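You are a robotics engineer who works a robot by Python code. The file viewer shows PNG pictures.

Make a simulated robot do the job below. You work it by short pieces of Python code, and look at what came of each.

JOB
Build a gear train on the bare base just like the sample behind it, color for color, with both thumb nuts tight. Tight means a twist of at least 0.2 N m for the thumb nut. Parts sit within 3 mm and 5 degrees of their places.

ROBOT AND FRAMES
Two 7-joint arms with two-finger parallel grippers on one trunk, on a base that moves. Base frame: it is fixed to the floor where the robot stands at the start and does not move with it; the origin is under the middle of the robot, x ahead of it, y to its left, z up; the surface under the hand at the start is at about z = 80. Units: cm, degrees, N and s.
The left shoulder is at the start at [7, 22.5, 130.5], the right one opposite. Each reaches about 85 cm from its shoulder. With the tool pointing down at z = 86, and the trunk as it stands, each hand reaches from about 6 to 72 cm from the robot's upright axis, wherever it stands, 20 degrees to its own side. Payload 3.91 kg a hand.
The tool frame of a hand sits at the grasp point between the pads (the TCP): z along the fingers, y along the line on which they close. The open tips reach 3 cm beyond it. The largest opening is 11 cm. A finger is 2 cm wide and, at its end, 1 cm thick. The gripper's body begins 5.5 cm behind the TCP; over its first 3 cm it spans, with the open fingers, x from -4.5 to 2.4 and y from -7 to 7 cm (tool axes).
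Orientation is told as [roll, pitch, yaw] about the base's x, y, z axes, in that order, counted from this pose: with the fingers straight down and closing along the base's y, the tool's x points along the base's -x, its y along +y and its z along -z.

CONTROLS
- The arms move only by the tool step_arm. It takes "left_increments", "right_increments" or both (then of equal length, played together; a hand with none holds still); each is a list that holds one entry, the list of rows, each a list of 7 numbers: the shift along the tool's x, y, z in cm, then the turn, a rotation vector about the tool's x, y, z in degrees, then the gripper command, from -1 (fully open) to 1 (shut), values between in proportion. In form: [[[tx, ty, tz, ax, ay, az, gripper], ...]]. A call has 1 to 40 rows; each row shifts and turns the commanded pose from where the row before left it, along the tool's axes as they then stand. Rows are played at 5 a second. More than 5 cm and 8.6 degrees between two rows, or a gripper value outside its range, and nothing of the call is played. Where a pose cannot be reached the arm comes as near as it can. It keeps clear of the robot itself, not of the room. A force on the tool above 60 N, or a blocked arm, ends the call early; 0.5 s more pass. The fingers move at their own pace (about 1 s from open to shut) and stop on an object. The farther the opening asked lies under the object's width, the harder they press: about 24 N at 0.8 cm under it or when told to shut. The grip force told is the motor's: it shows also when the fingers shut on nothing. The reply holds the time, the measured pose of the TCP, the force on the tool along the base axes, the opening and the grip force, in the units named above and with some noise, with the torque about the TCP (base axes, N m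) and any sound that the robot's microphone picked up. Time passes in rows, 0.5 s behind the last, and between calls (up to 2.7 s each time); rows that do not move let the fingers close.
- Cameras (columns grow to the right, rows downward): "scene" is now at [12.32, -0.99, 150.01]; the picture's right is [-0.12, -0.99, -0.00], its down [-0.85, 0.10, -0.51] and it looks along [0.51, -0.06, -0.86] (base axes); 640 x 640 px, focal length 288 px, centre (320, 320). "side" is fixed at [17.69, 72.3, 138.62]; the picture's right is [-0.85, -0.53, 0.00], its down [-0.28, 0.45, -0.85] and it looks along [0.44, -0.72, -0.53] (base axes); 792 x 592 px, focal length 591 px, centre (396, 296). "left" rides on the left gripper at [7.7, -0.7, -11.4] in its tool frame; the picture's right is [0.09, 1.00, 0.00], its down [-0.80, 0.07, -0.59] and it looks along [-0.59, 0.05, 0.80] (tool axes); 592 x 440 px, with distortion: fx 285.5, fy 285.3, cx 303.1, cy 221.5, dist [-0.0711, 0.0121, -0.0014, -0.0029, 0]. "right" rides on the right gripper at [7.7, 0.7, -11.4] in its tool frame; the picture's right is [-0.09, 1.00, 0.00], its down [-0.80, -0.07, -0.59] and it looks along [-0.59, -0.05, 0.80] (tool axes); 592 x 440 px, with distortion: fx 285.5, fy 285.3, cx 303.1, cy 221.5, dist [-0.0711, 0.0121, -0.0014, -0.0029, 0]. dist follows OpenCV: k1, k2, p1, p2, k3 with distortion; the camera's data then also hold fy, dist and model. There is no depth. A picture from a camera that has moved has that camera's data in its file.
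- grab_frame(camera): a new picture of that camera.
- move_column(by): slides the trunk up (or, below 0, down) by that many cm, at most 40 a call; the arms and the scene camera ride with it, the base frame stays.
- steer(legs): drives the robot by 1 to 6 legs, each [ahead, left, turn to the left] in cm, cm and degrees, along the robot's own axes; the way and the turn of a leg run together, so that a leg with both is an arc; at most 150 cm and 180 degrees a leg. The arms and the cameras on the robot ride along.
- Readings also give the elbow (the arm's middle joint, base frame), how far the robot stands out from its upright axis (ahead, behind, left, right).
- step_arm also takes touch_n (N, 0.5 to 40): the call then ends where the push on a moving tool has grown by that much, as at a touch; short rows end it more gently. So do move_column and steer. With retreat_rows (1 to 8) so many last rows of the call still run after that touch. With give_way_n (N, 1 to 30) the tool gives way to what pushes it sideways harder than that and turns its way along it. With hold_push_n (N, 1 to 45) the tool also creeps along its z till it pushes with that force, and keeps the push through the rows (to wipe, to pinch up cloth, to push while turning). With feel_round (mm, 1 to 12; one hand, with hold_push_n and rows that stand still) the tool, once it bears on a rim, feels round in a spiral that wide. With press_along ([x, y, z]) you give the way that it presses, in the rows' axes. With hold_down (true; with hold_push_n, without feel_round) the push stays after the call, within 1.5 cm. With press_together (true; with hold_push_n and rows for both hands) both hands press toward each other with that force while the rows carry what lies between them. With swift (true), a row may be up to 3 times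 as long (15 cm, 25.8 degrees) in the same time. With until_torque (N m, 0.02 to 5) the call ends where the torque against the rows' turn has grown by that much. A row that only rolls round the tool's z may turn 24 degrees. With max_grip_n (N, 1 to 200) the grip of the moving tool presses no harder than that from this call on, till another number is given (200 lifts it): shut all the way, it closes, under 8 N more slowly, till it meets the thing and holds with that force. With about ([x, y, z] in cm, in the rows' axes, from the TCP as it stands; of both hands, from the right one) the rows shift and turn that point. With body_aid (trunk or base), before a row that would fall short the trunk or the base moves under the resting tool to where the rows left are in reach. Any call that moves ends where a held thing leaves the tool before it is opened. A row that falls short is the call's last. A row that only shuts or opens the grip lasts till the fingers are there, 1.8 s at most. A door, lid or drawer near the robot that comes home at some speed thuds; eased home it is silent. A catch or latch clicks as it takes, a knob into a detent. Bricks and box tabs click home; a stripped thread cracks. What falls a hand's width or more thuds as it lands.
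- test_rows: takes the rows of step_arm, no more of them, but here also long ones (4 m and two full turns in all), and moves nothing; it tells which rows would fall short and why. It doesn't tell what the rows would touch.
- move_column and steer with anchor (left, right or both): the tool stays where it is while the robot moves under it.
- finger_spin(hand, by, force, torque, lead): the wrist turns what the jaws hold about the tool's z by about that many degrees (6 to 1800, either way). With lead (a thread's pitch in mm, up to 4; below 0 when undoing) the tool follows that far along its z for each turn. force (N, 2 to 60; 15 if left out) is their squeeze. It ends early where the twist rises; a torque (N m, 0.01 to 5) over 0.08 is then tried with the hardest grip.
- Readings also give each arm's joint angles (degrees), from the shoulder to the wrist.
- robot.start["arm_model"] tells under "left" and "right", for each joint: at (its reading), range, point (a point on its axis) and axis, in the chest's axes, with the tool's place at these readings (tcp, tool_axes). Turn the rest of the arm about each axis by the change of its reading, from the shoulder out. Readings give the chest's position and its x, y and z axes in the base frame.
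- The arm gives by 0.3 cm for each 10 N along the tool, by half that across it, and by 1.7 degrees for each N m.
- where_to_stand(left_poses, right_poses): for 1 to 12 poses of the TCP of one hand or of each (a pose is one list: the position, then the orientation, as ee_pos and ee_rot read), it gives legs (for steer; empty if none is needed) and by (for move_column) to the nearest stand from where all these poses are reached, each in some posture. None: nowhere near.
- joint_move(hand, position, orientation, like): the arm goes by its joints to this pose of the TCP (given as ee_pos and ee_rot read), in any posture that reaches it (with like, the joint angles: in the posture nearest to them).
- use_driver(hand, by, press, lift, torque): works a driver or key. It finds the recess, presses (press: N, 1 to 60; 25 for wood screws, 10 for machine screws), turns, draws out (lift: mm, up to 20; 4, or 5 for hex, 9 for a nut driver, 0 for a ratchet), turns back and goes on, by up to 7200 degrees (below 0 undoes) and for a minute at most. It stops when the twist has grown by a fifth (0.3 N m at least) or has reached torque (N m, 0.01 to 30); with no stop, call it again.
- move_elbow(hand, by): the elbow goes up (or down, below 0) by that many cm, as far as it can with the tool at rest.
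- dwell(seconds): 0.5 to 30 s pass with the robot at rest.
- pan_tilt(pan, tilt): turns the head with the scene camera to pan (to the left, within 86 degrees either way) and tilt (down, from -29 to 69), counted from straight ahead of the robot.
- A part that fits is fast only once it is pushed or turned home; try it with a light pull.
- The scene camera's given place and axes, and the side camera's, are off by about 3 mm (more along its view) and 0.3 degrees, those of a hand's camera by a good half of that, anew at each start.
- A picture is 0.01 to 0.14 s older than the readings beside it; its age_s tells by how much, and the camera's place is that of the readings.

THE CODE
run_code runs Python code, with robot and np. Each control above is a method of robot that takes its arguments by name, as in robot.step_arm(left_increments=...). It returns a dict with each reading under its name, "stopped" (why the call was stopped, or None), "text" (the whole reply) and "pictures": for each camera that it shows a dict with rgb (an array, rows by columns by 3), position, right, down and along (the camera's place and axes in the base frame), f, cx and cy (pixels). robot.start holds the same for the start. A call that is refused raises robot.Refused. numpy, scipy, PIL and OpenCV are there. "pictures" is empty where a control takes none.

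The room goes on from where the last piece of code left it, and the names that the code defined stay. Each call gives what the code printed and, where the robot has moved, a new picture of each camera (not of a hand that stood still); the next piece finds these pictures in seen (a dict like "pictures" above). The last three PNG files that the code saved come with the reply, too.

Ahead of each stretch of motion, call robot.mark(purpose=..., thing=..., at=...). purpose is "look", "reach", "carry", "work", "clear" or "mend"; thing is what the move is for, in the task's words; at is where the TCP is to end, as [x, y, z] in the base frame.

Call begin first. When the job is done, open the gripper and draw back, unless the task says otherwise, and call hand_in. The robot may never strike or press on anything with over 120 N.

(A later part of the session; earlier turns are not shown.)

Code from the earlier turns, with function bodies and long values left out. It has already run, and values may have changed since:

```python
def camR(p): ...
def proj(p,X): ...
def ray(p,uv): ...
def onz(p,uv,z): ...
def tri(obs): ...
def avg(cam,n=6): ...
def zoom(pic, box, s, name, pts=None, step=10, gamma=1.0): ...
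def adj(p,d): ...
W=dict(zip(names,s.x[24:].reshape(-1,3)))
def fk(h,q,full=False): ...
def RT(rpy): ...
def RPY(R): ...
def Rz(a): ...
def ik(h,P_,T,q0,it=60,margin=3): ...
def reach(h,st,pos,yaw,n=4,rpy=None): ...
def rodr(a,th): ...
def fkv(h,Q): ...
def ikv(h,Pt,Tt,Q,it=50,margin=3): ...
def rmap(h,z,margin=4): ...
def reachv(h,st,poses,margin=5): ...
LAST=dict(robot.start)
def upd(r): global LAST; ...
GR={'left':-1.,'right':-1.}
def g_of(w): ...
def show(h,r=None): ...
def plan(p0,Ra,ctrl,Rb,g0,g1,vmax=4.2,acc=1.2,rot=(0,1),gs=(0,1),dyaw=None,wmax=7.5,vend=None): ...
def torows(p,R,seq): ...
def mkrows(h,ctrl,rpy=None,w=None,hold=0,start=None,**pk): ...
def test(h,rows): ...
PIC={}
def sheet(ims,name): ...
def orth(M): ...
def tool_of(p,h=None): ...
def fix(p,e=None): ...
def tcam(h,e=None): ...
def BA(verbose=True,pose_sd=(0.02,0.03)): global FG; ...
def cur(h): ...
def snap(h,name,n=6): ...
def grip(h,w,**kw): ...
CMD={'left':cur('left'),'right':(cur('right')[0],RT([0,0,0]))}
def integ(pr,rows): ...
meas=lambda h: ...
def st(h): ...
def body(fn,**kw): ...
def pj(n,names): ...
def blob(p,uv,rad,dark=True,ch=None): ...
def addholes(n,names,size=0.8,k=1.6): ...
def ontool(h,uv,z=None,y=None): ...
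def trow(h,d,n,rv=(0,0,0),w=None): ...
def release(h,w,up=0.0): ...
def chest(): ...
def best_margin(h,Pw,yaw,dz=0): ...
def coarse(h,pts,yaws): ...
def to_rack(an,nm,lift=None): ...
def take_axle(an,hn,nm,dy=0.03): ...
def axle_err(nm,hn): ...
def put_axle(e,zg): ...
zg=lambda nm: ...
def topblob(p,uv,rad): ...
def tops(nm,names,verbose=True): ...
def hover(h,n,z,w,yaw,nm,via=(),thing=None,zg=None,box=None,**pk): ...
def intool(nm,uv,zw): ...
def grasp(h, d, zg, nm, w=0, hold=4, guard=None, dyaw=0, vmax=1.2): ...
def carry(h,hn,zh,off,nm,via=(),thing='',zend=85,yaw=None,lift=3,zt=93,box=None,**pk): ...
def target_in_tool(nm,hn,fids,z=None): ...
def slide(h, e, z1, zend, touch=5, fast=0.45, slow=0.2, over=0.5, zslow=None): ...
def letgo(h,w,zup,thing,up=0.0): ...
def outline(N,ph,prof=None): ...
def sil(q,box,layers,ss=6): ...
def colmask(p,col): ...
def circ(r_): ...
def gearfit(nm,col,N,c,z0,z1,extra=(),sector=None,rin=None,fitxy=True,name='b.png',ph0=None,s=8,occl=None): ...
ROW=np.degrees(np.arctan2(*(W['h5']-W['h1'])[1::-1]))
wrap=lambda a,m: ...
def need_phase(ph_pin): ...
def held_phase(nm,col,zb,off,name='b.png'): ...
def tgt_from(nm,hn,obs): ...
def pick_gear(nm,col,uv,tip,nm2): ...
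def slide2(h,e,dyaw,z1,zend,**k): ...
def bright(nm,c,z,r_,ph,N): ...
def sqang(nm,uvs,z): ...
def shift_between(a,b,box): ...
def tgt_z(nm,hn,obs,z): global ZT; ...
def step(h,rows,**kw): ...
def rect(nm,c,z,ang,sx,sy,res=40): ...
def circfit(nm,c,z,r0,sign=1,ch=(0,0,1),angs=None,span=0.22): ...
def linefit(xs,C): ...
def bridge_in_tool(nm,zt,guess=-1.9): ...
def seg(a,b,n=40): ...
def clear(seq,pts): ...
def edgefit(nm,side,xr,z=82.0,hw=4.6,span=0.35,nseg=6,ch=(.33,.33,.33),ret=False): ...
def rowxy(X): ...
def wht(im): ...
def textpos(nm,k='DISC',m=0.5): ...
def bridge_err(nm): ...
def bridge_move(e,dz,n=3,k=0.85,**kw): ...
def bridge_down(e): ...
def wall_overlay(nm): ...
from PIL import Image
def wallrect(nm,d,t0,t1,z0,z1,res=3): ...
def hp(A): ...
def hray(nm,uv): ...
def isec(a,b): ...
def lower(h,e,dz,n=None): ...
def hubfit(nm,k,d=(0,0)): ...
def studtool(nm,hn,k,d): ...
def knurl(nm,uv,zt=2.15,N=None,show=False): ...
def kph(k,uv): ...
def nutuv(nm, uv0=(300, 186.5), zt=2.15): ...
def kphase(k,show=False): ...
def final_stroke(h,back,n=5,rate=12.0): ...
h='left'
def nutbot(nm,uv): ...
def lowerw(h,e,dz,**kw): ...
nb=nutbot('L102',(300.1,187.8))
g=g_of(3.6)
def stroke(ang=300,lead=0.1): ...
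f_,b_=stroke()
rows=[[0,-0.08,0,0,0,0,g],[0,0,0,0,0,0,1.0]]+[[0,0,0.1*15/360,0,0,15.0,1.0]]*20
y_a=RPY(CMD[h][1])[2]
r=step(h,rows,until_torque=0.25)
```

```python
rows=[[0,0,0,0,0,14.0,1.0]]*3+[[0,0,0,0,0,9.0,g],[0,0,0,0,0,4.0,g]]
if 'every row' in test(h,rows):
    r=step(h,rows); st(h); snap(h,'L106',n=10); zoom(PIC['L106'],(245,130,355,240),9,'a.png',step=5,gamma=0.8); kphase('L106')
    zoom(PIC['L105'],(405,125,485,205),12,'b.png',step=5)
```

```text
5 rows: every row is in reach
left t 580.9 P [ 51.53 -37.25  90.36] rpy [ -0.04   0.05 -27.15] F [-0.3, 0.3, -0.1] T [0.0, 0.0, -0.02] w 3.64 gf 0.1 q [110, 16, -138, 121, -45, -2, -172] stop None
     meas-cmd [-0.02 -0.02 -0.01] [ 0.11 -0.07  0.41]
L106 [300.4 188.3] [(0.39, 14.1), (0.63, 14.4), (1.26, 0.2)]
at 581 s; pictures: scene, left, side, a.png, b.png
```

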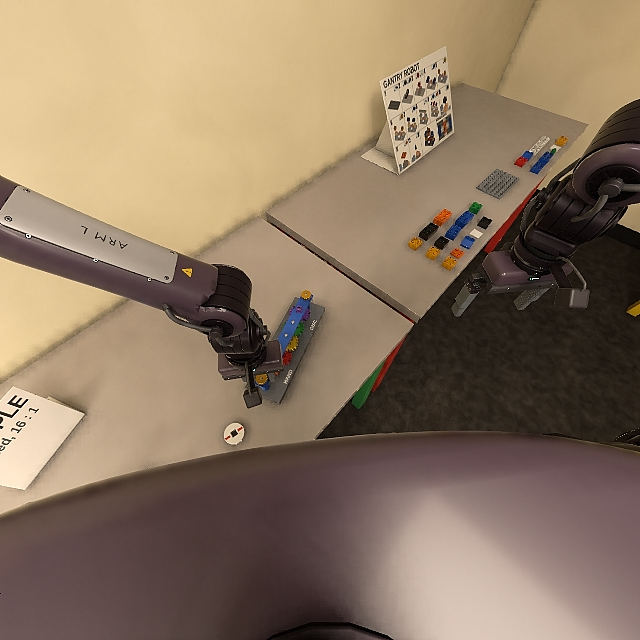

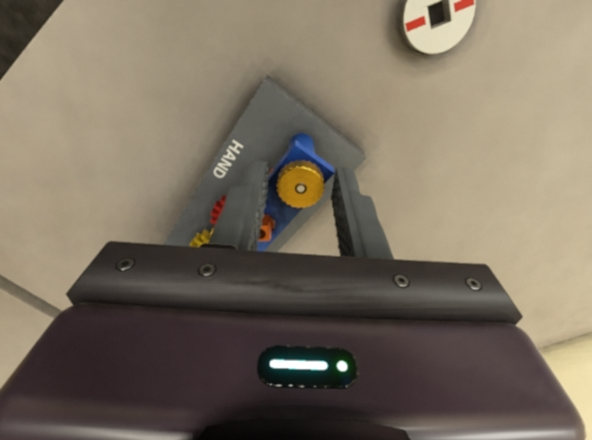

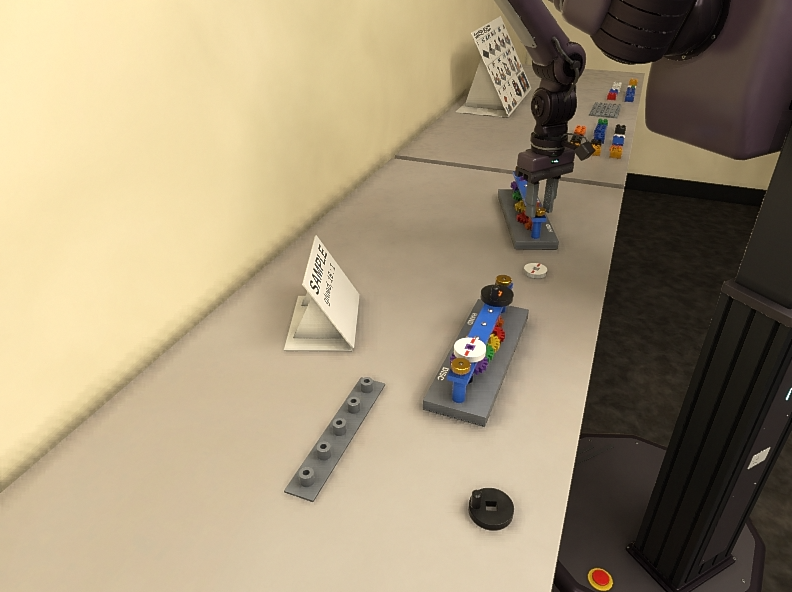

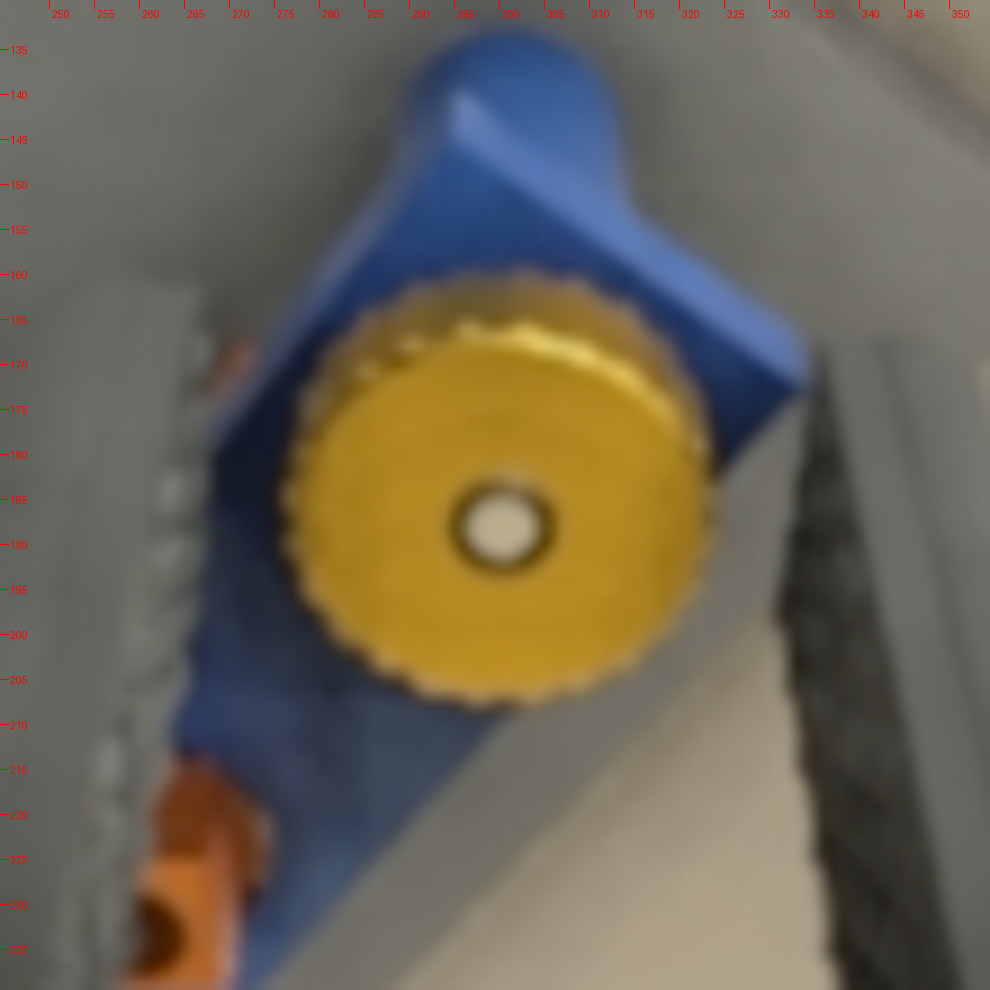

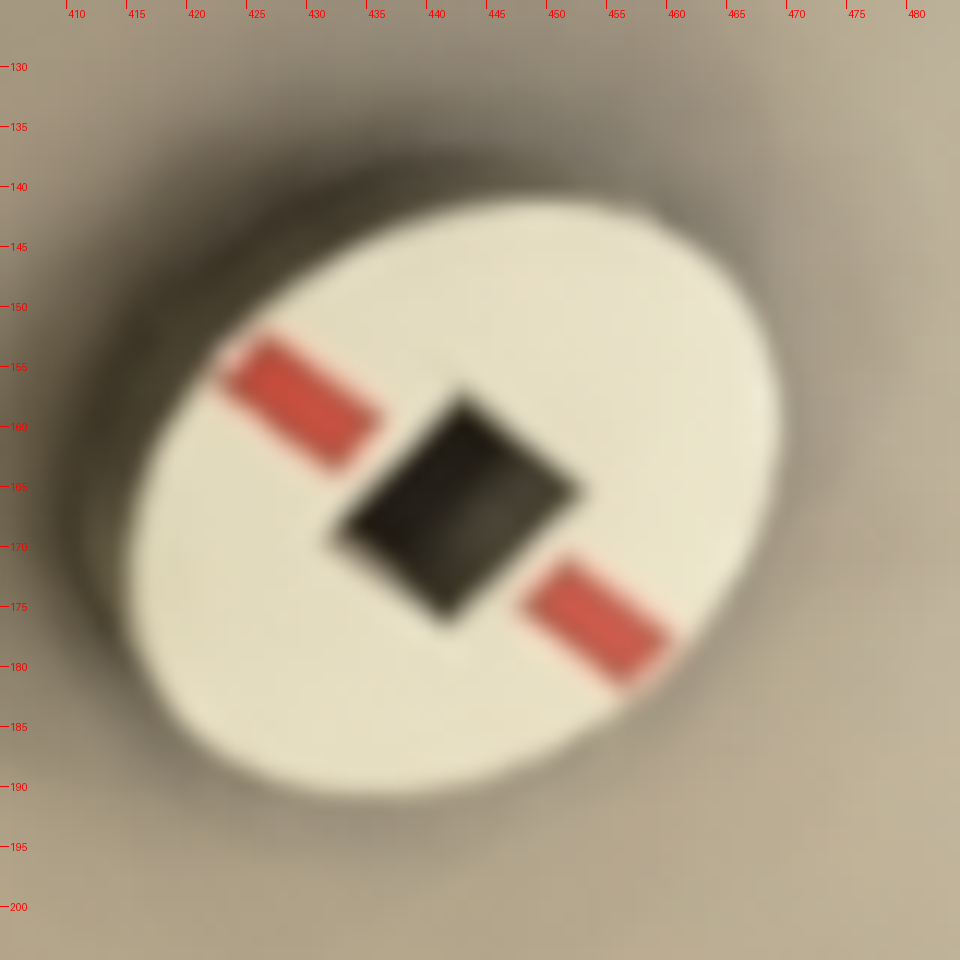

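```python
print('disc',sqang('L105',[(443,156.6),(453.5,165.5),(441.8,177.2),(431.3,169.3)],81.0))
A_=onz(fix(PIC['L105']),[(424.7,154.3),(458.5,180.2)],81.0); d=A_[1]-A_[0]; print('stripe',np.degrees(np.arctan2(d[1],d[0])),A_.mean(0))
print(circfit('L105',W['disc'],81.0,2.05,sign=-1,ch=(1,1,1),span=0.3))
print('purple L86',sqang('L86',[(297.5,90.7),(322.5,93.6),(319,119.6),(294.3,116.6)],87.93))
ims=[]
for nm,k in [('L86','h5'),('L97','h5'),('L92','h5'),('L105','h1'),('L102','h1'),('L103','h1')]:
    im,a_,b_=rect(nm,W[k],87.93,ROW,(-1.3,1.3),(-1.3,1.3),160); ims.append(im)
Image.fromarray(np.vstack([np.hstack(ims[:3]),np.hstack(ims[3:])])).save('a.png')
im,_,_=rect('L105',W['disc'],81.0,0,(-2.5,2.5),(-2.5,2.5),160); Image.fromarray(im).save('b.png')
```

```text
L105 side 1.3032327133673136 centre [ 47.25 -26.33]
disc (np.float64(89.61662067961629), array([ 47.25, -26.33]))
stripe 89.47530794770918 [ 47.28 -26.31  81.  ]
(array([ 47.26, -26.34]), np.float64(2.202499412748552), np.float64(0.020973829088009127))
L86 side 1.2219475033903293 centre [ 61.61 -54.07]
purple L86 (np.float64(29.164795241929024), array([ 61.61, -54.07]))
at 581 s; pictures: a.png, b.png
```

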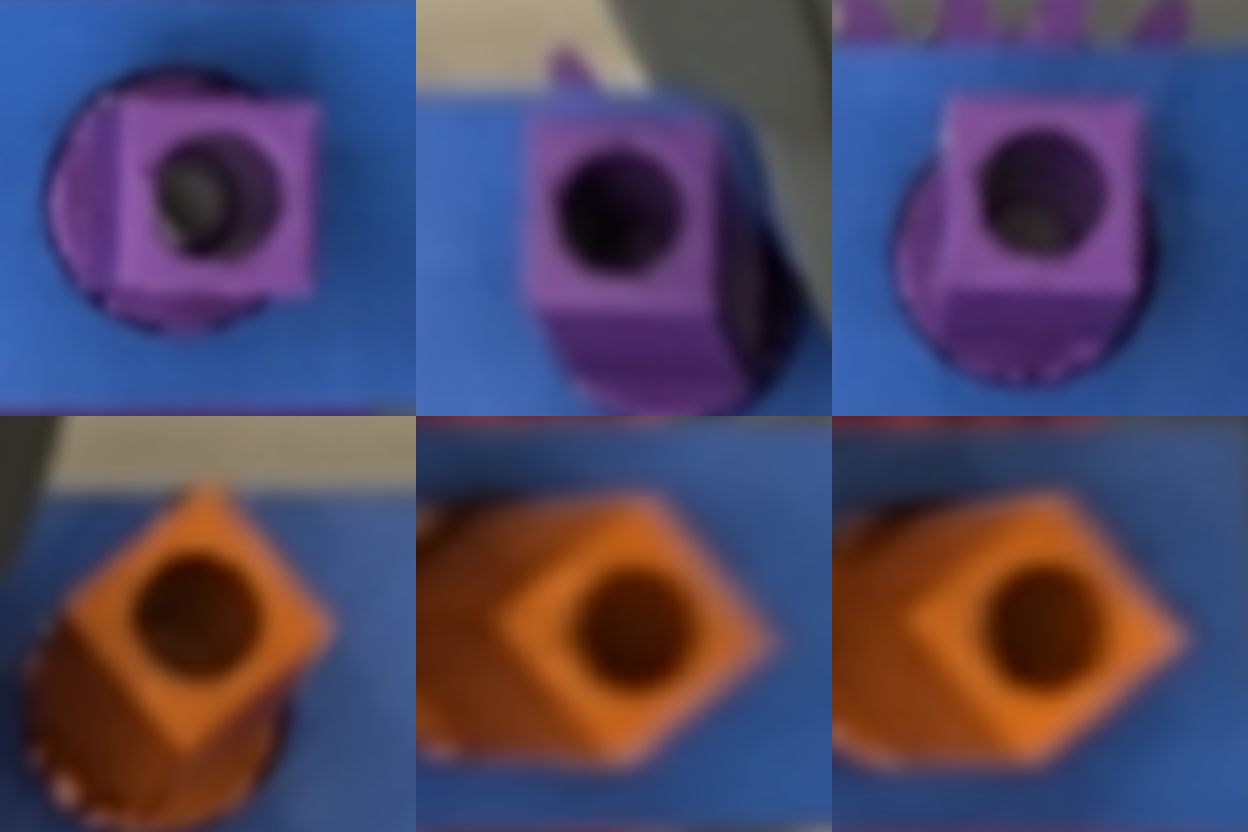

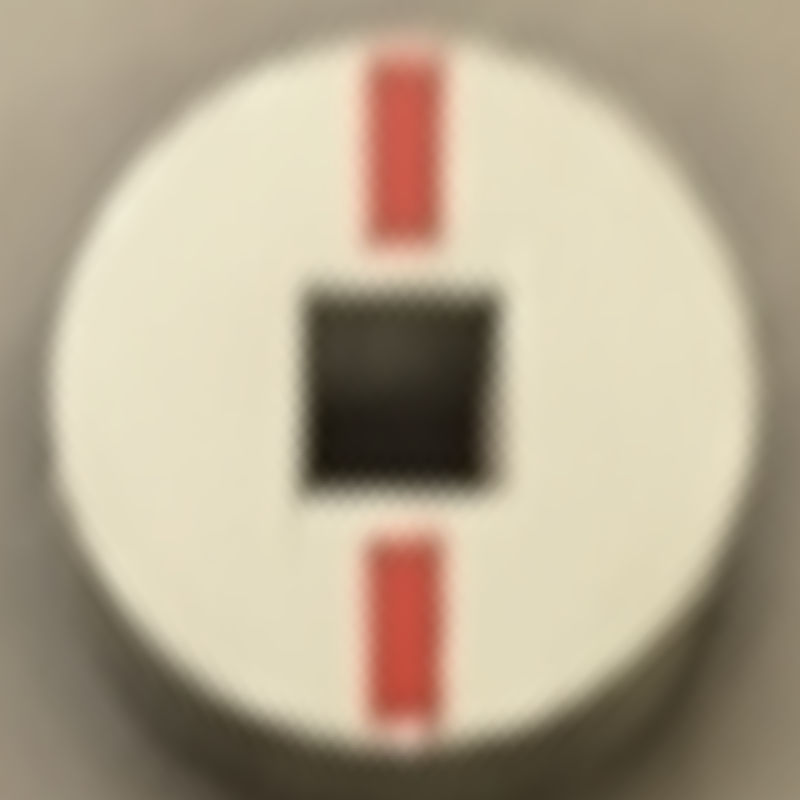

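```python
W['disc']=np.array([47.26,-26.34,81.0]); a=W['disc']
P_=CMD[h][0]; ya=RPY(meas(h)[1])[2]
rows=mkrows(h,[P_+[0,0,3.6],[a[0]+0.8,a[1]-2,94.0],[a[0],a[1],90.5],[a[0],a[1],86.8]],89.5,w=6.2,hold=1,dyaw=89.5-ya,rot=(0.0,0.8),gs=(0.2,0.6),wmax=8.4,acc=1.5,vend=0.6)
if 'every row' in test(h,rows):
    robot.mark(purpose='reach',thing='white disc',at=[a[0],a[1],83.25])
    step(h,rows); st(h); snap(h,'L107')
    zoom(PIC['L107'],(255,115,350,210),11,'a.png',pj('L107',['disc']),step=5)
    print(circfit('L107',W['disc'],81.0,2.2,sign=-1,ch=(1,1,1),span=0.3))
else:
    print(best_margin(h,[a[0],a[1],83.3],89.5),best_margin(h,[a[0],a[1],93],89.5))
```

```text
21 rows: every row is in reach
left t 585.4 P [ 47.15 -26.35  86.71] rpy [-0.02 -0.16 89.92] F [0.2, 0.9, -0.3] T [-0.02, -0.02, 0.01] w 6.16 gf 0.0 q [83, 46, -123, 132, -63, -28, -69] stop None
     meas-cmd [-0.11 -0.01 -0.09] [ 0.16 -0.02  0.42]
(array([ 47.17, -26.34]), np.float64(2.1999463478394485), np.float64(0.012891459396830039))
at 585 s; pictures: scene, left, side, a.png
```

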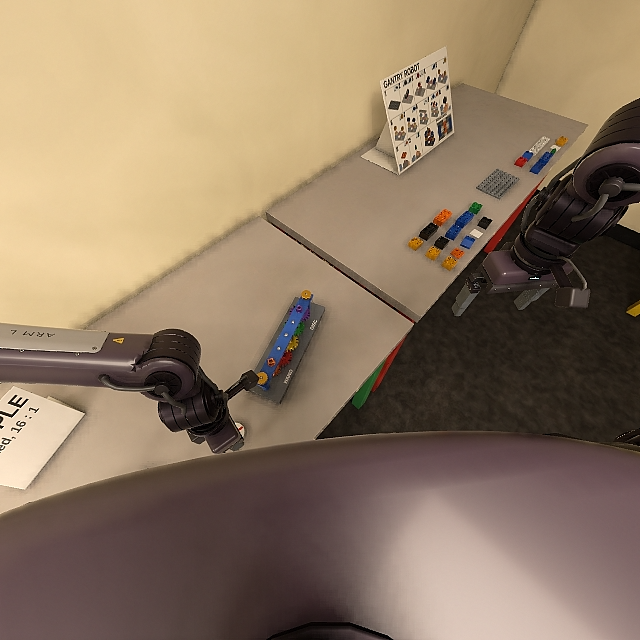

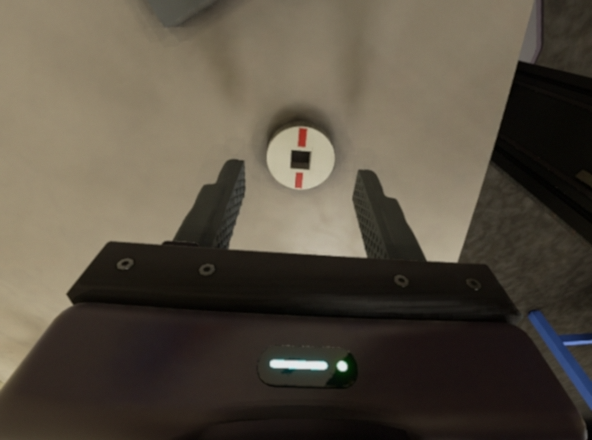

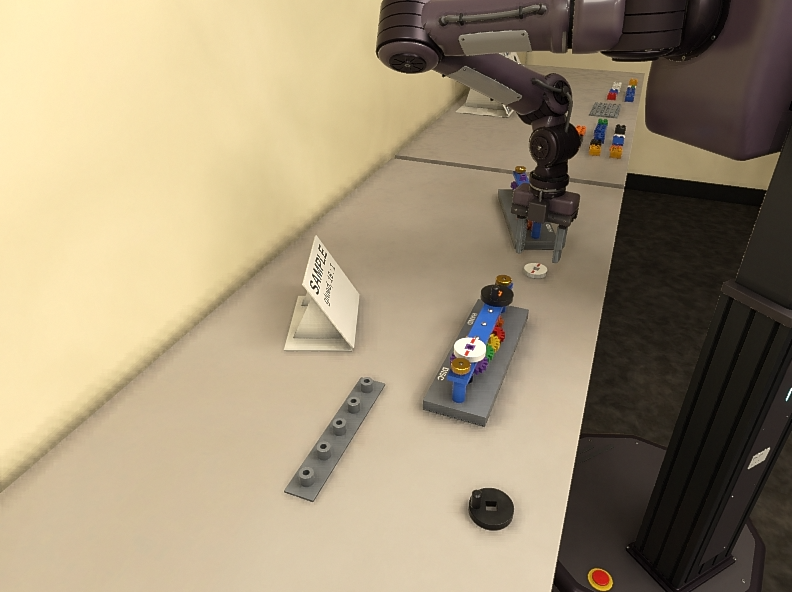

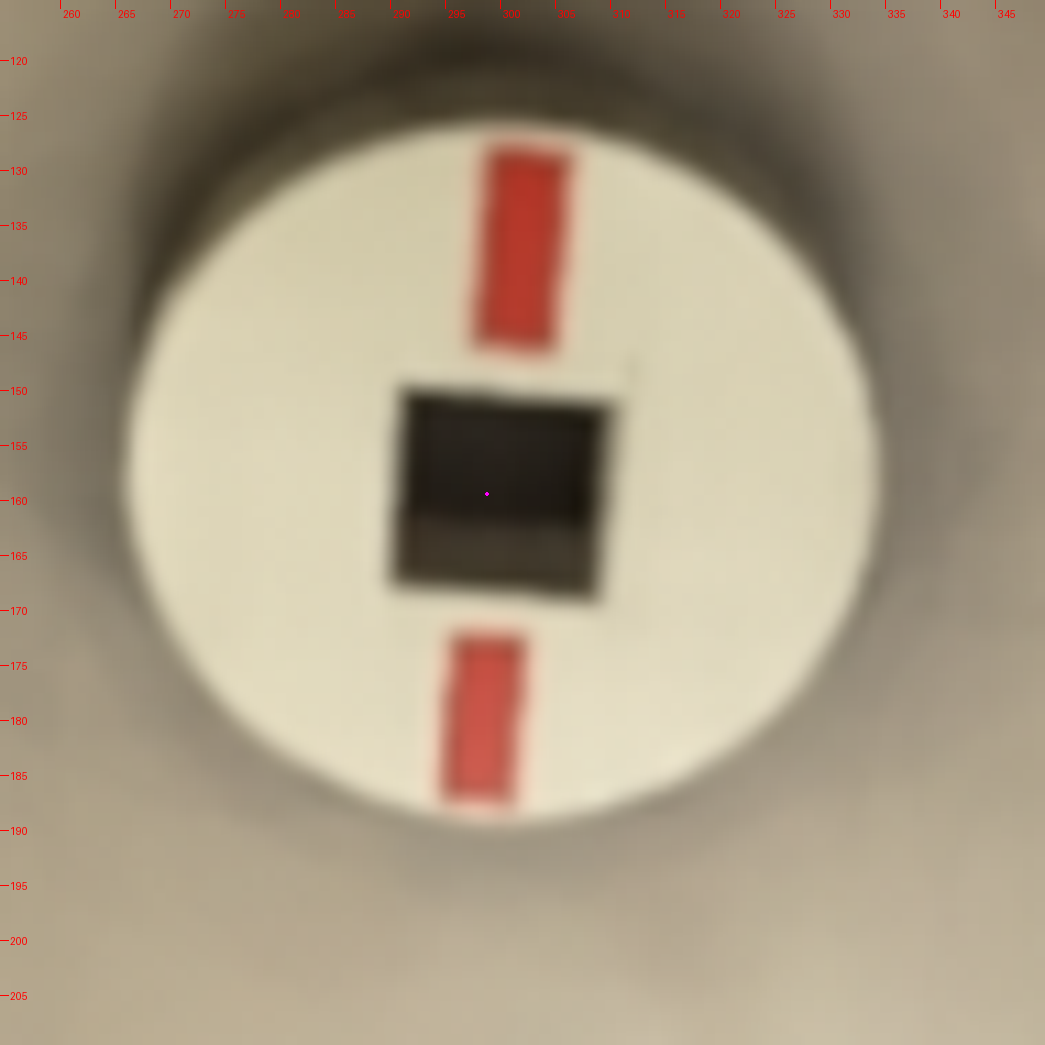

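```python
grasp(h,(0.0,0.0),83.3,'L108',hold=1)
zoom(PIC['L108'],(250,135,350,235),10,'a.png',step=5)
c=circfit('L108',W['disc'],81.0,2.2,sign=-1,ch=(1,1,1),span=0.25,angs=np.r_[np.arange(45,136,5),np.arange(225,316,5)]); Pm,Rm=tool_of(PIC['L108']); print(c,Rm.T@(np.r_[c[0],81.0]-Pm))
```

```text
left t 588.0 P [ 47.13 -26.32  83.2 ] rpy [ 0.01  0.15 89.94] F [0.1, -0.1, 0.8] T [0.01, 0.04, -0.03] w 4.26 gf 24.3 q [79, 45, -125, 127, -57, -32, -75] stop None
     meas-cmd [-0.13  0.02 -0.19] [-0.15  0.01  0.44]
(array([ 47.11, -26.35]), np.float64(2.1846930718256568), np.float64(0.01611443828028153)) [0.03 0.02 2.2 ]
at 588 s; pictures: scene, left, side, a.png
```

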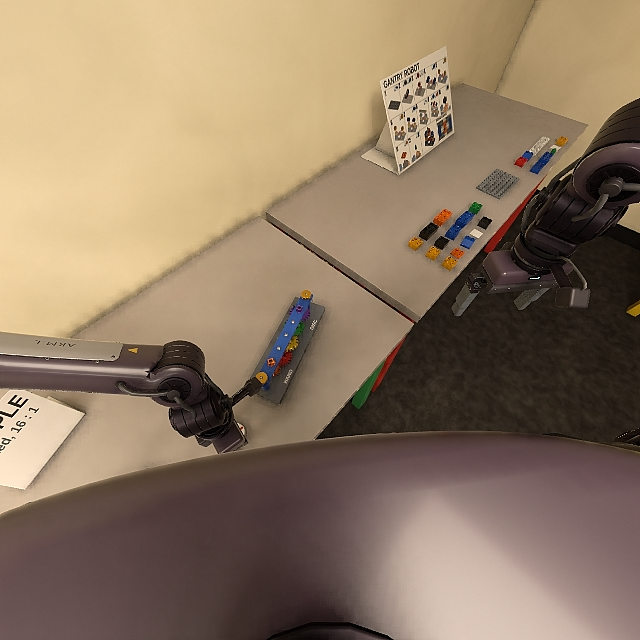

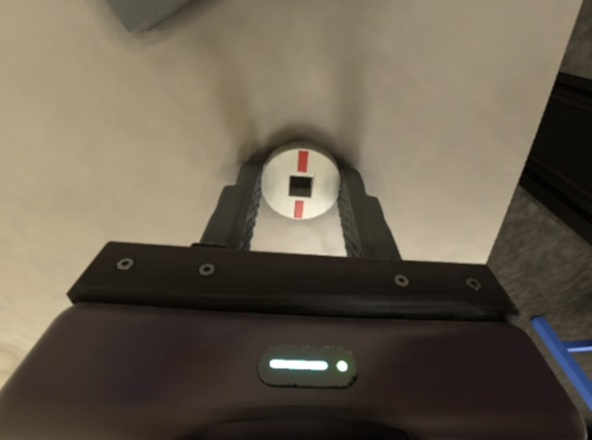

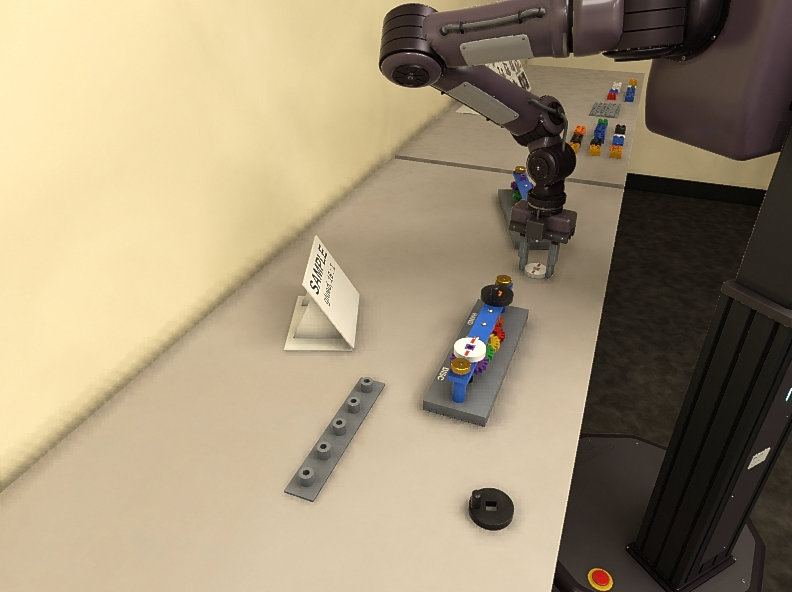

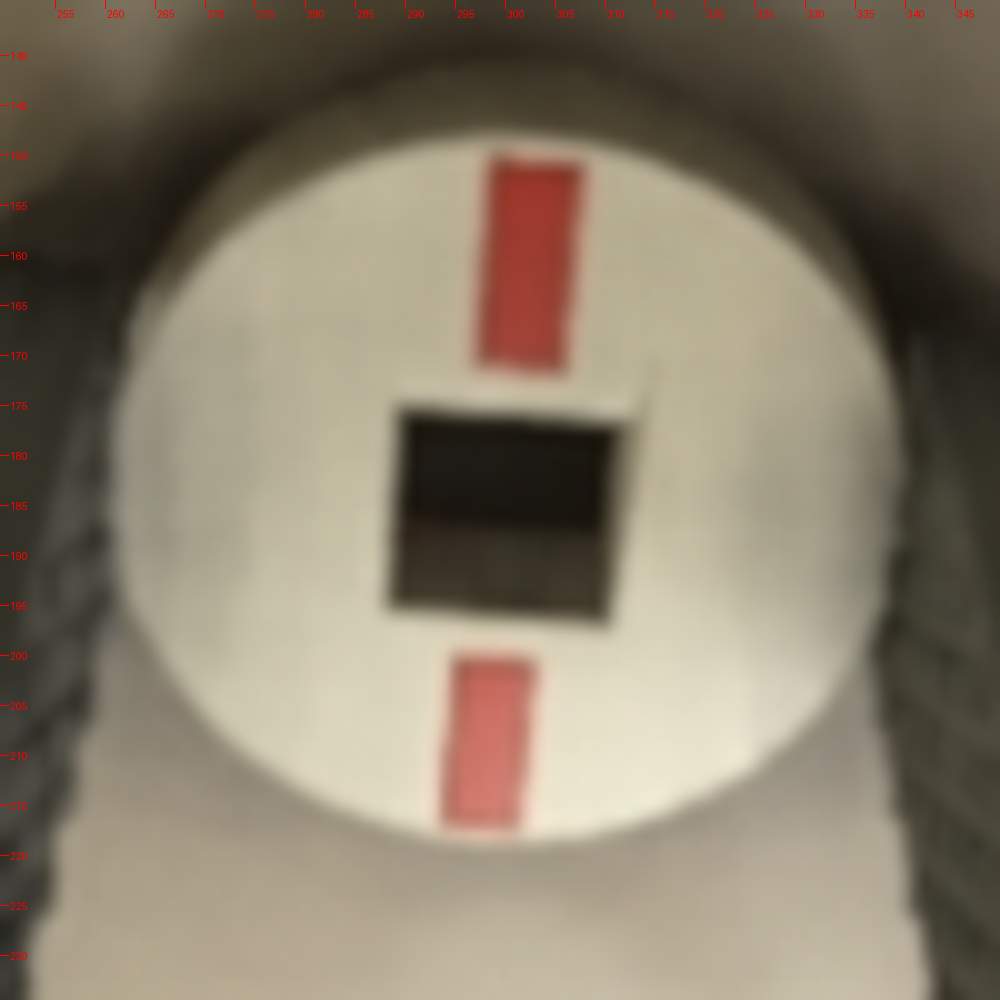

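```python
ang,c=sqang('L108',[(289,174.8),(312.5,176.7),(310.6,197.2),(288,195.3)],81.0); offD=Rm.T@(np.r_[c,81.0]-Pm)
A_=onz(fix(PIC['L108']),[(303.2,150.3),(297.5,217.3)],81.0); d=A_[1]-A_[0]; sa=np.degrees(np.arctan2(d[1],d[0])); print(ang,sa,offD,Rm.T@(A_.mean(0)-Pm))
relD=sa-RPY(Rm)[2]; print('stripe - yaw',relD)
yawD=119.0-relD
ok=carry(h,'h5',92.0,(0.02,0.0),'L109',via=[[49,-29,94],[57,-46,94]],thing='white disc',zend=90.3,yaw=yawD,lift=6,zt=93.8,rot=(0.1,0.8))
if ok: zoom(PIC['L109'],(240,70,360,260),6,'a.png',proj(fix(PIC['L109']),[[*W['sD'][:2],88.25],[*W['h5'][:2],87.93],[*W['h4'][:2],87.07],[*W['h3'][:2],87.07]]),step=5,gamma=0.7)
```

```text
L108 side 1.2724686254234898 centre [ 47.12 -26.35]
0.204653650009071 90.22068372142577 [0.03 0.   2.2 ] [0.02 0.01 2.2 ]
stripe - yaw 0.28564058627571853
18 rows: every row is in reach
left t 591.8 P [ 61.63 -54.06  91.94] rpy [  0.07   0.17 118.7 ] F [0.2, 0.2, 0.1] T [-0.03, 0.01, 0.0] w 4.26 gf 23.7 q [91, 5, -111, 72, -70, 7, -54] stop None
     meas-cmd [ 0.08 -0.04 -0.06] [-0.19 -0.02 -0.01]
at 592 s; pictures: scene, left, side, a.png
```

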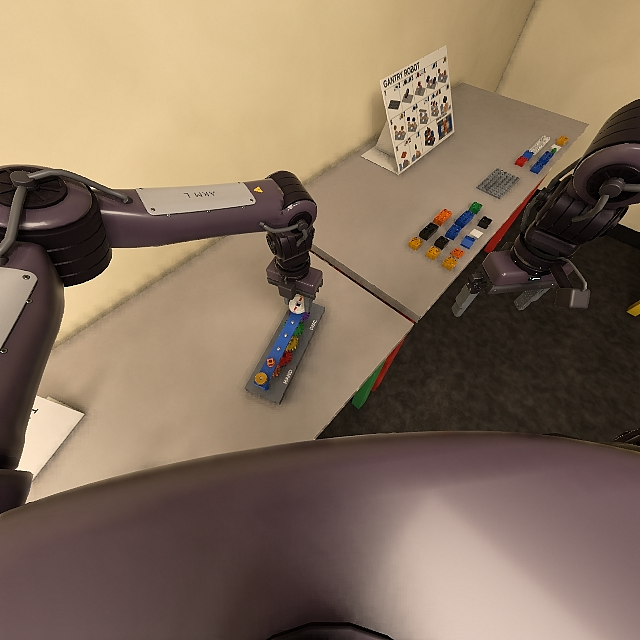

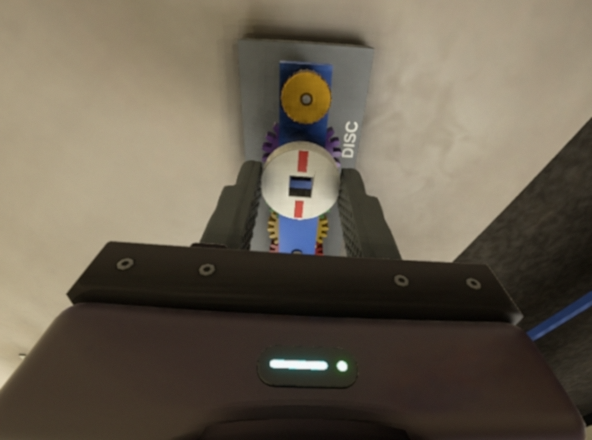

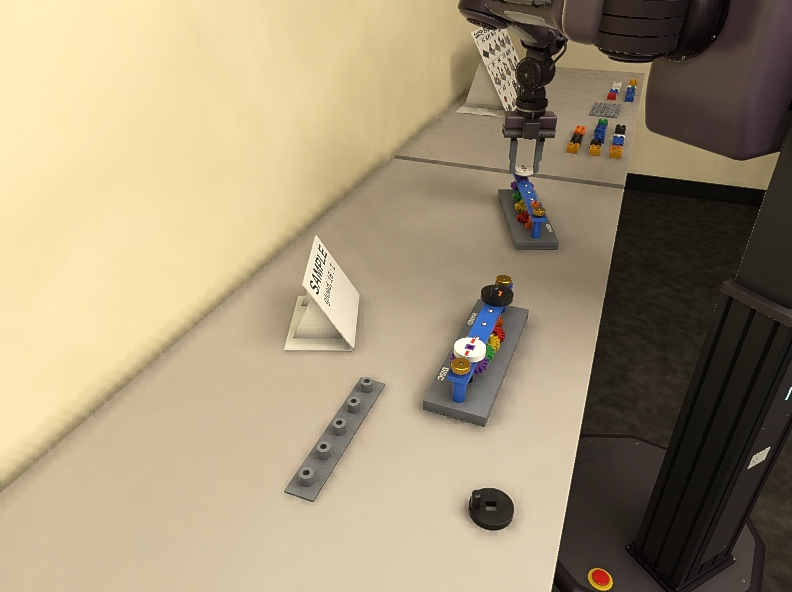

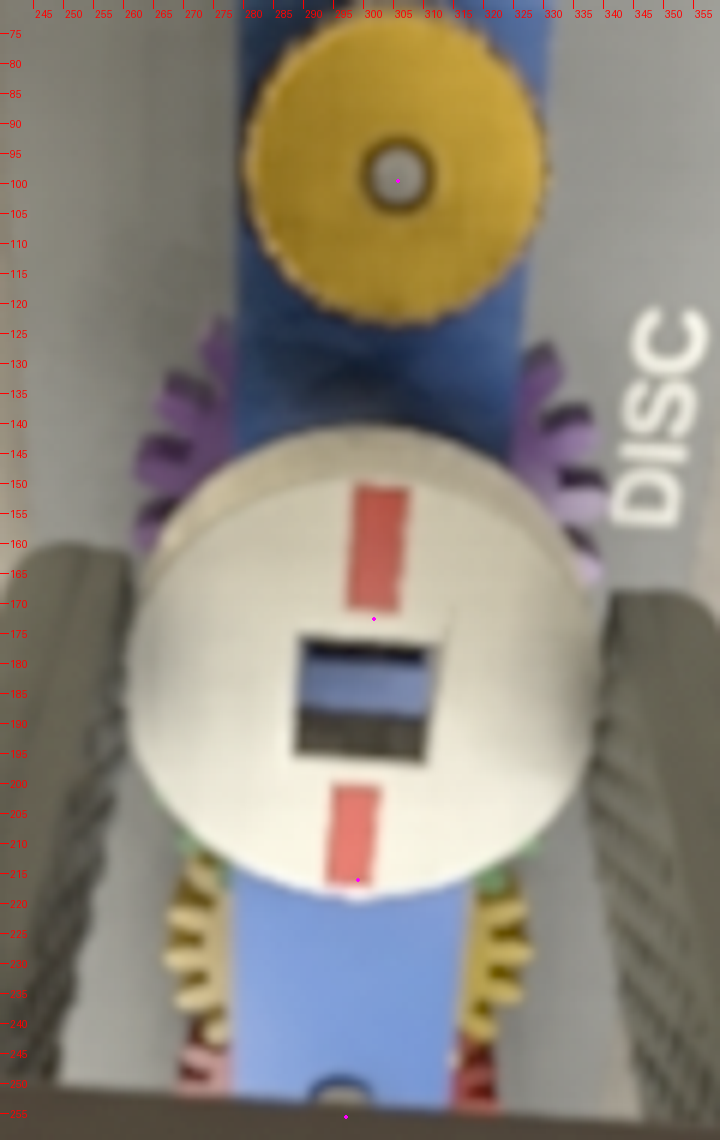

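```python
vs=[]
for nm in ['L87','L92','L94','L95','L96b','L97','L91']:
    s_=onz(fix(PIC[nm]),nutuv(nm),88.3); c=circfit(nm,s_[:2]+W['h5'][:2]-W['sD'][:2],87.93,0.4,sign=1,ch=(1,0,1),span=0.14); vs.append(c[0]-s_[:2]); print(nm,c[0]-s_[:2],round(c[1],2),round(c[2],3))
v5=np.median(vs,0); print(v5,W['h5']-W['sD'])
nm='L109'; Pm,Rm=tool_of(PIC[nm]); q=fix(PIC[nm])
s_=circfit(nm,onz(q,(305.8,98.6),88.3),88.3,1.27,sign=1,ch=(-1,0,1),span=0.2,angs=np.arange(30,211,5)); print(s_)
s2=onz(q,(305.8,98.6),88.3); print(s2)
print('hub in tool',Rm.T@(np.r_[s2[:2]+v5,87.93]-Pm))
zoom(PIC[nm],(282,168,318,202),26,'a.png',step=2,gamma=0.6)
```

```text
L87 [-2.13  3.66] 0.4 0.005
L92 [-2.11  3.66] 0.4 0.006
L94 [-2.13  3.7 ] 0.39 0.005
L95 [-2.12  3.7 ] 0.39 0.006
L96b [-2.16  3.72] 0.41 0.006
L97 [-2.13  3.69] 0.39 0.004
L91 [-2.12  3.71] 0.39 0.004
[-2.13  3.7 ] [-2.18  3.67  0.  ]
(array([ 63.75, -57.79]), np.float64(1.2524552926094483), np.float64(0.008689773090852098))
[ 63.73 -57.8   88.3 ]
hub in tool [0.01 0.04 4.01]
at 592 s; pictures: a.png
```

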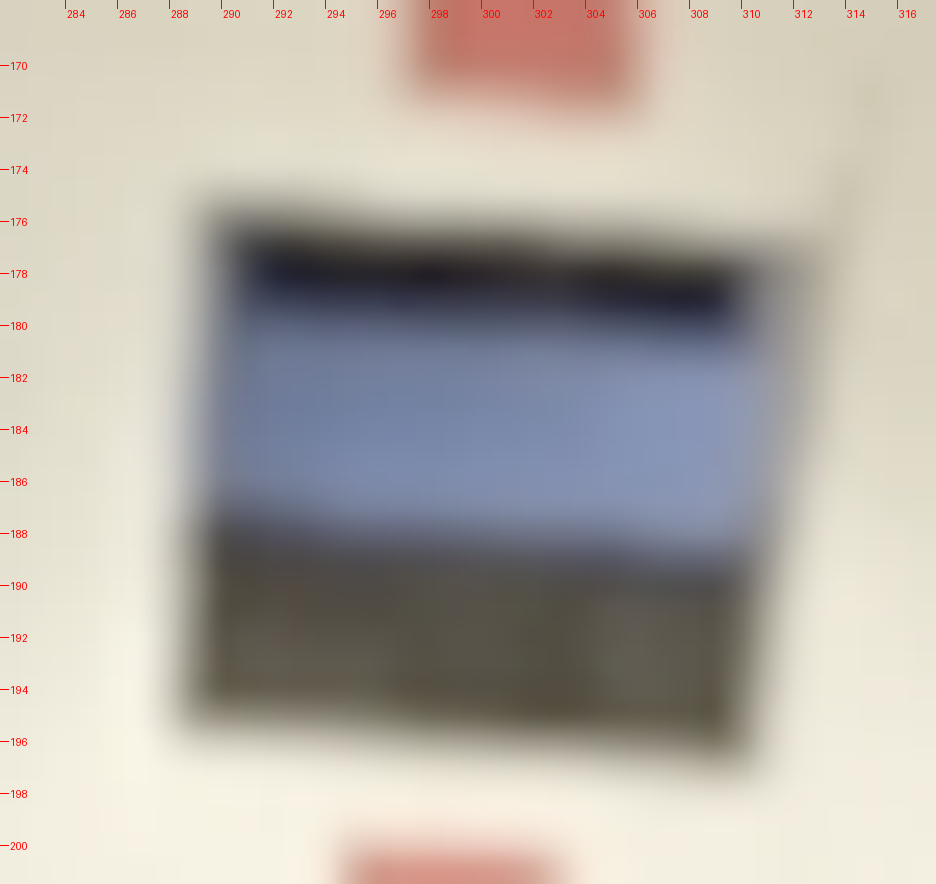

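```python
print(intool('L109',(300,179.9),87.93)[0]+[0.6,0,0])
r=step(h,trow(h,(0,0.02,0.6),3)+trow(h,(0,0,1.5),11),touch_n=4); st(h); snap(h,'L110')
zoom(PIC['L110'],(240,70,360,260),6,'a.png',step=5,gamma=0.7)
```

```text
[0.04 0.03 4.01]
left t 595.1 P [ 61.58 -53.99  90.22] rpy [  0.21   0.24 118.59] F [-0.6, -0.3, -0.4] T [0.0, -0.03, -0.03] w 4.26 gf 24.7 q [89, 5, -112, 70, -68, 6, -54] stop stopped in row 14 (left hand): the force on the tool changed by as much as was asked; the commanded pose now lies on the row's line, as far along as the tool got
   >> stopped in row 14 (left hand): the force on the tool changed by as much as was asked; the commanded pose now lies on the row's line, as far along as the tool got
     meas-cmd [0. 0. 0.] [-0.31  0.07 -0.13]
at 595 s; pictures: scene, left, side, a.png
```

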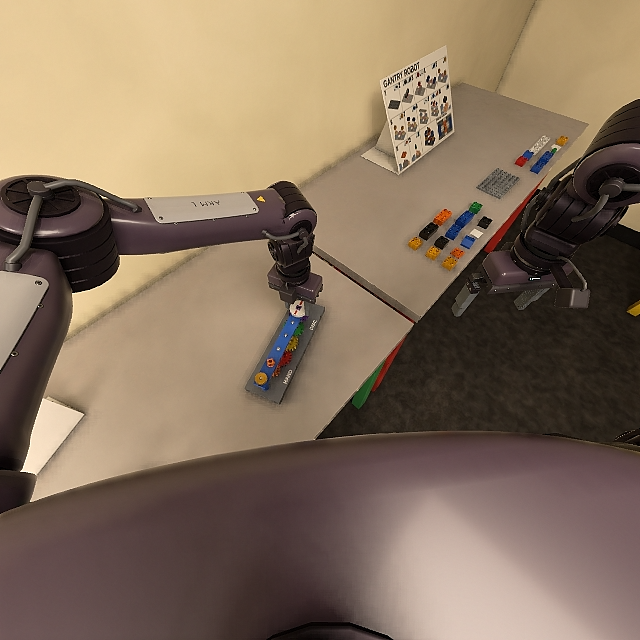

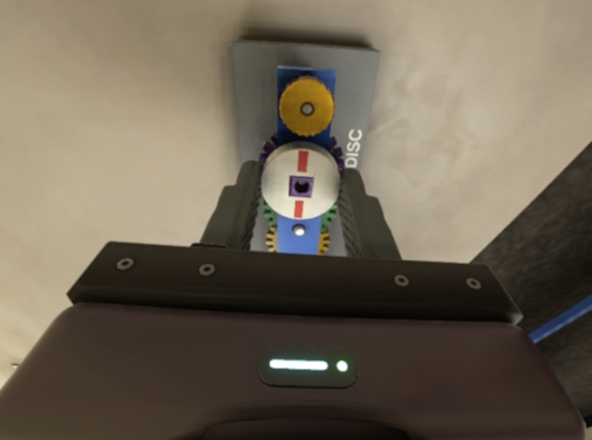

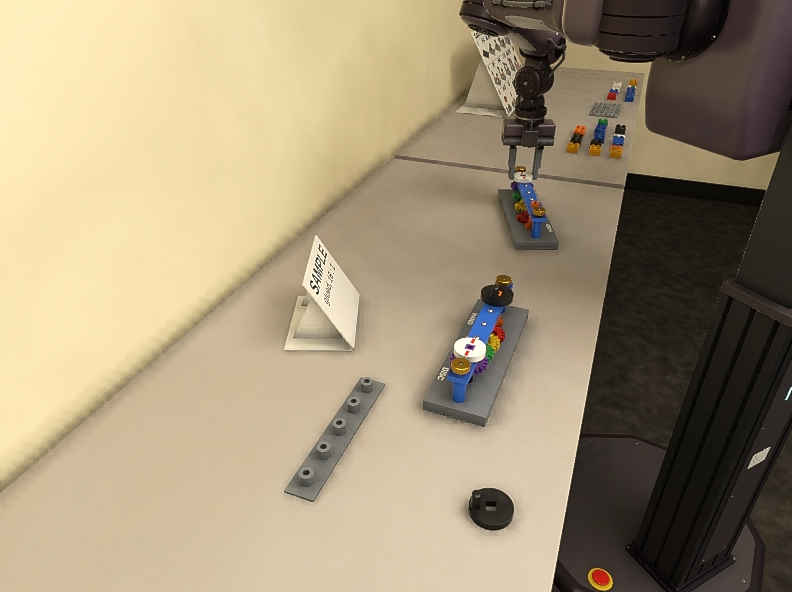

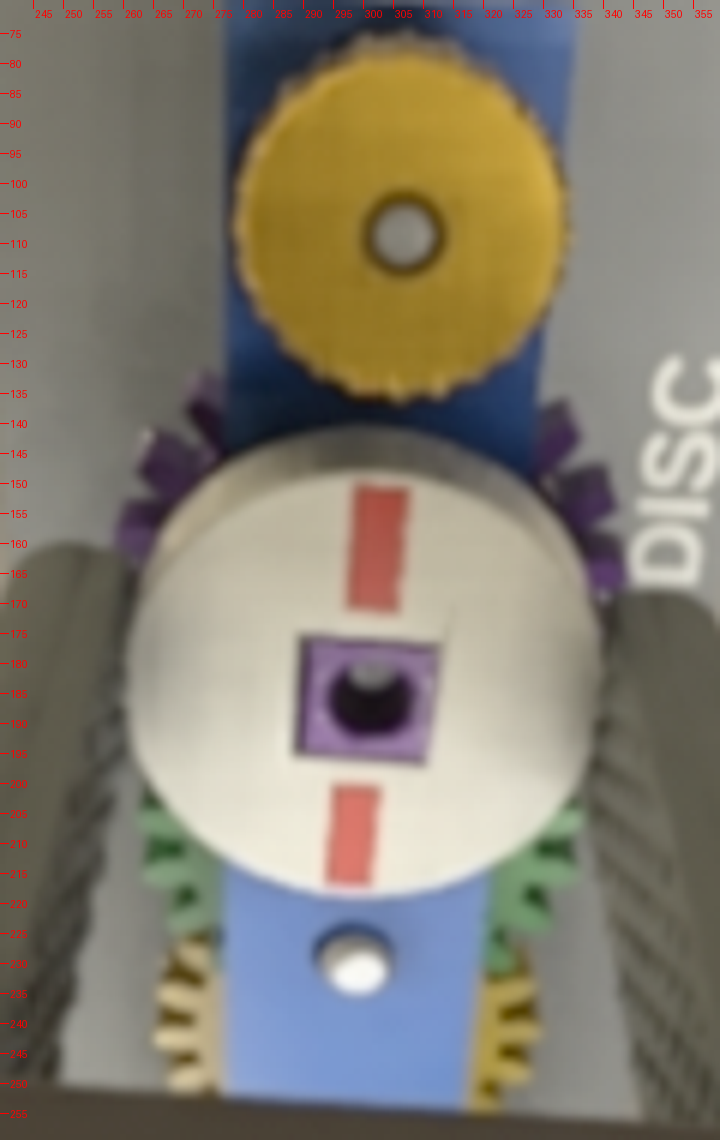

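```python
a=W['wheel']
for z in (83.3,87,93):
    print(z,best_margin(h,[a[0],a[1],z],26),best_margin(h,[a[0],a[1],z],206))
p0,R0=CMD[h]
def tst(ctrl,yawend,dy,rot=(0.05,0.85)):
    seq=plan(p0,R0,ctrl,RT([0,0,yawend]),0,0,dyaw=dy,rot=rot,wmax=8.4,acc=1.5,vend=0.6)
    rows=torows(p0,R0,seq); print(len(rows)); 
    return test(h,rows if len(rows)<=40 else torows(p0,R0,seq[1::2]+[seq[-1]]))
ya=RPY(R0)[2]
for ctrl in ([p0+[0,0,3.3],[66,-35,93.5],[66,-2,93.5],[54,22,93],[a[0]+2,a[1],92],[a[0],a[1],87],[a[0],a[1],83.3]],
             [p0+[0,0,3.3],[66,-35,93.5],[66,-2,93.5],[56,26,92],[a[0]+4,a[1]+1,89.5],[a[0],a[1],87],[a[0],a[1],83.3]]):
    tst(ctrl,26,26+360-ya)
    tst(ctrl,206,206-ya)
```

```text
83.3 (np.float64(33.0), [-33, 92, -107, 88, 50, 3, 148], 'q1 range', np.float64(-65.0), np.float64(75.0)) (np.float64(26.3), [-18, 92, -121, 89, 49, 3, -32], 'q1 range', np.float64(-18.0), np.float64(75.0))
87 (np.float64(30.9), [-29, 97, -114, 93, 53, 4, 147], 'q1 range', np.float64(-29.0), np.float64(66.0)) (np.float64(27.3), [-22, 97, -120, 93, 52, 5, -34], 'q1 range', np.float64(-22.0), np.float64(66.0))
93 (np.float64(21.8), [-22, 105, -125, 99, 56, 9, 144], 'q1 range', np.float64(-22.0), np.float64(49.0)) (np.float64(25.1), [-27, 104, -122, 99, 58, 8, -35], 'q1 range', np.float64(-27.0), np.float64(49.0))
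56
29 rows: left hand would fall short: row 22, 23, 24, 25, 26, 27, 28, 29 (row 22: joint 2, 5, 7 at its end (1 is at the shoulder); short by 1.8 cm and 9.0 degrees; another posture of the arm reaches the last pose; with body_aid the robot looks for a place from which the rows are in reach)
35
35 rows: every row is in reach
56
29 rows: left hand would fall short: row 22, 23, 24, 25, 26, 27, 28, 29 (row 22: joint 5, 7 at its end (1 is at the shoulder); short by 0.5 cm and 3.0 degrees; another posture of the arm reaches the last pose; with body_aid the robot looks for a place from which the rows are in reach)
35
35 rows: every row is in reach
at 595 s; pictures: scene, side
```

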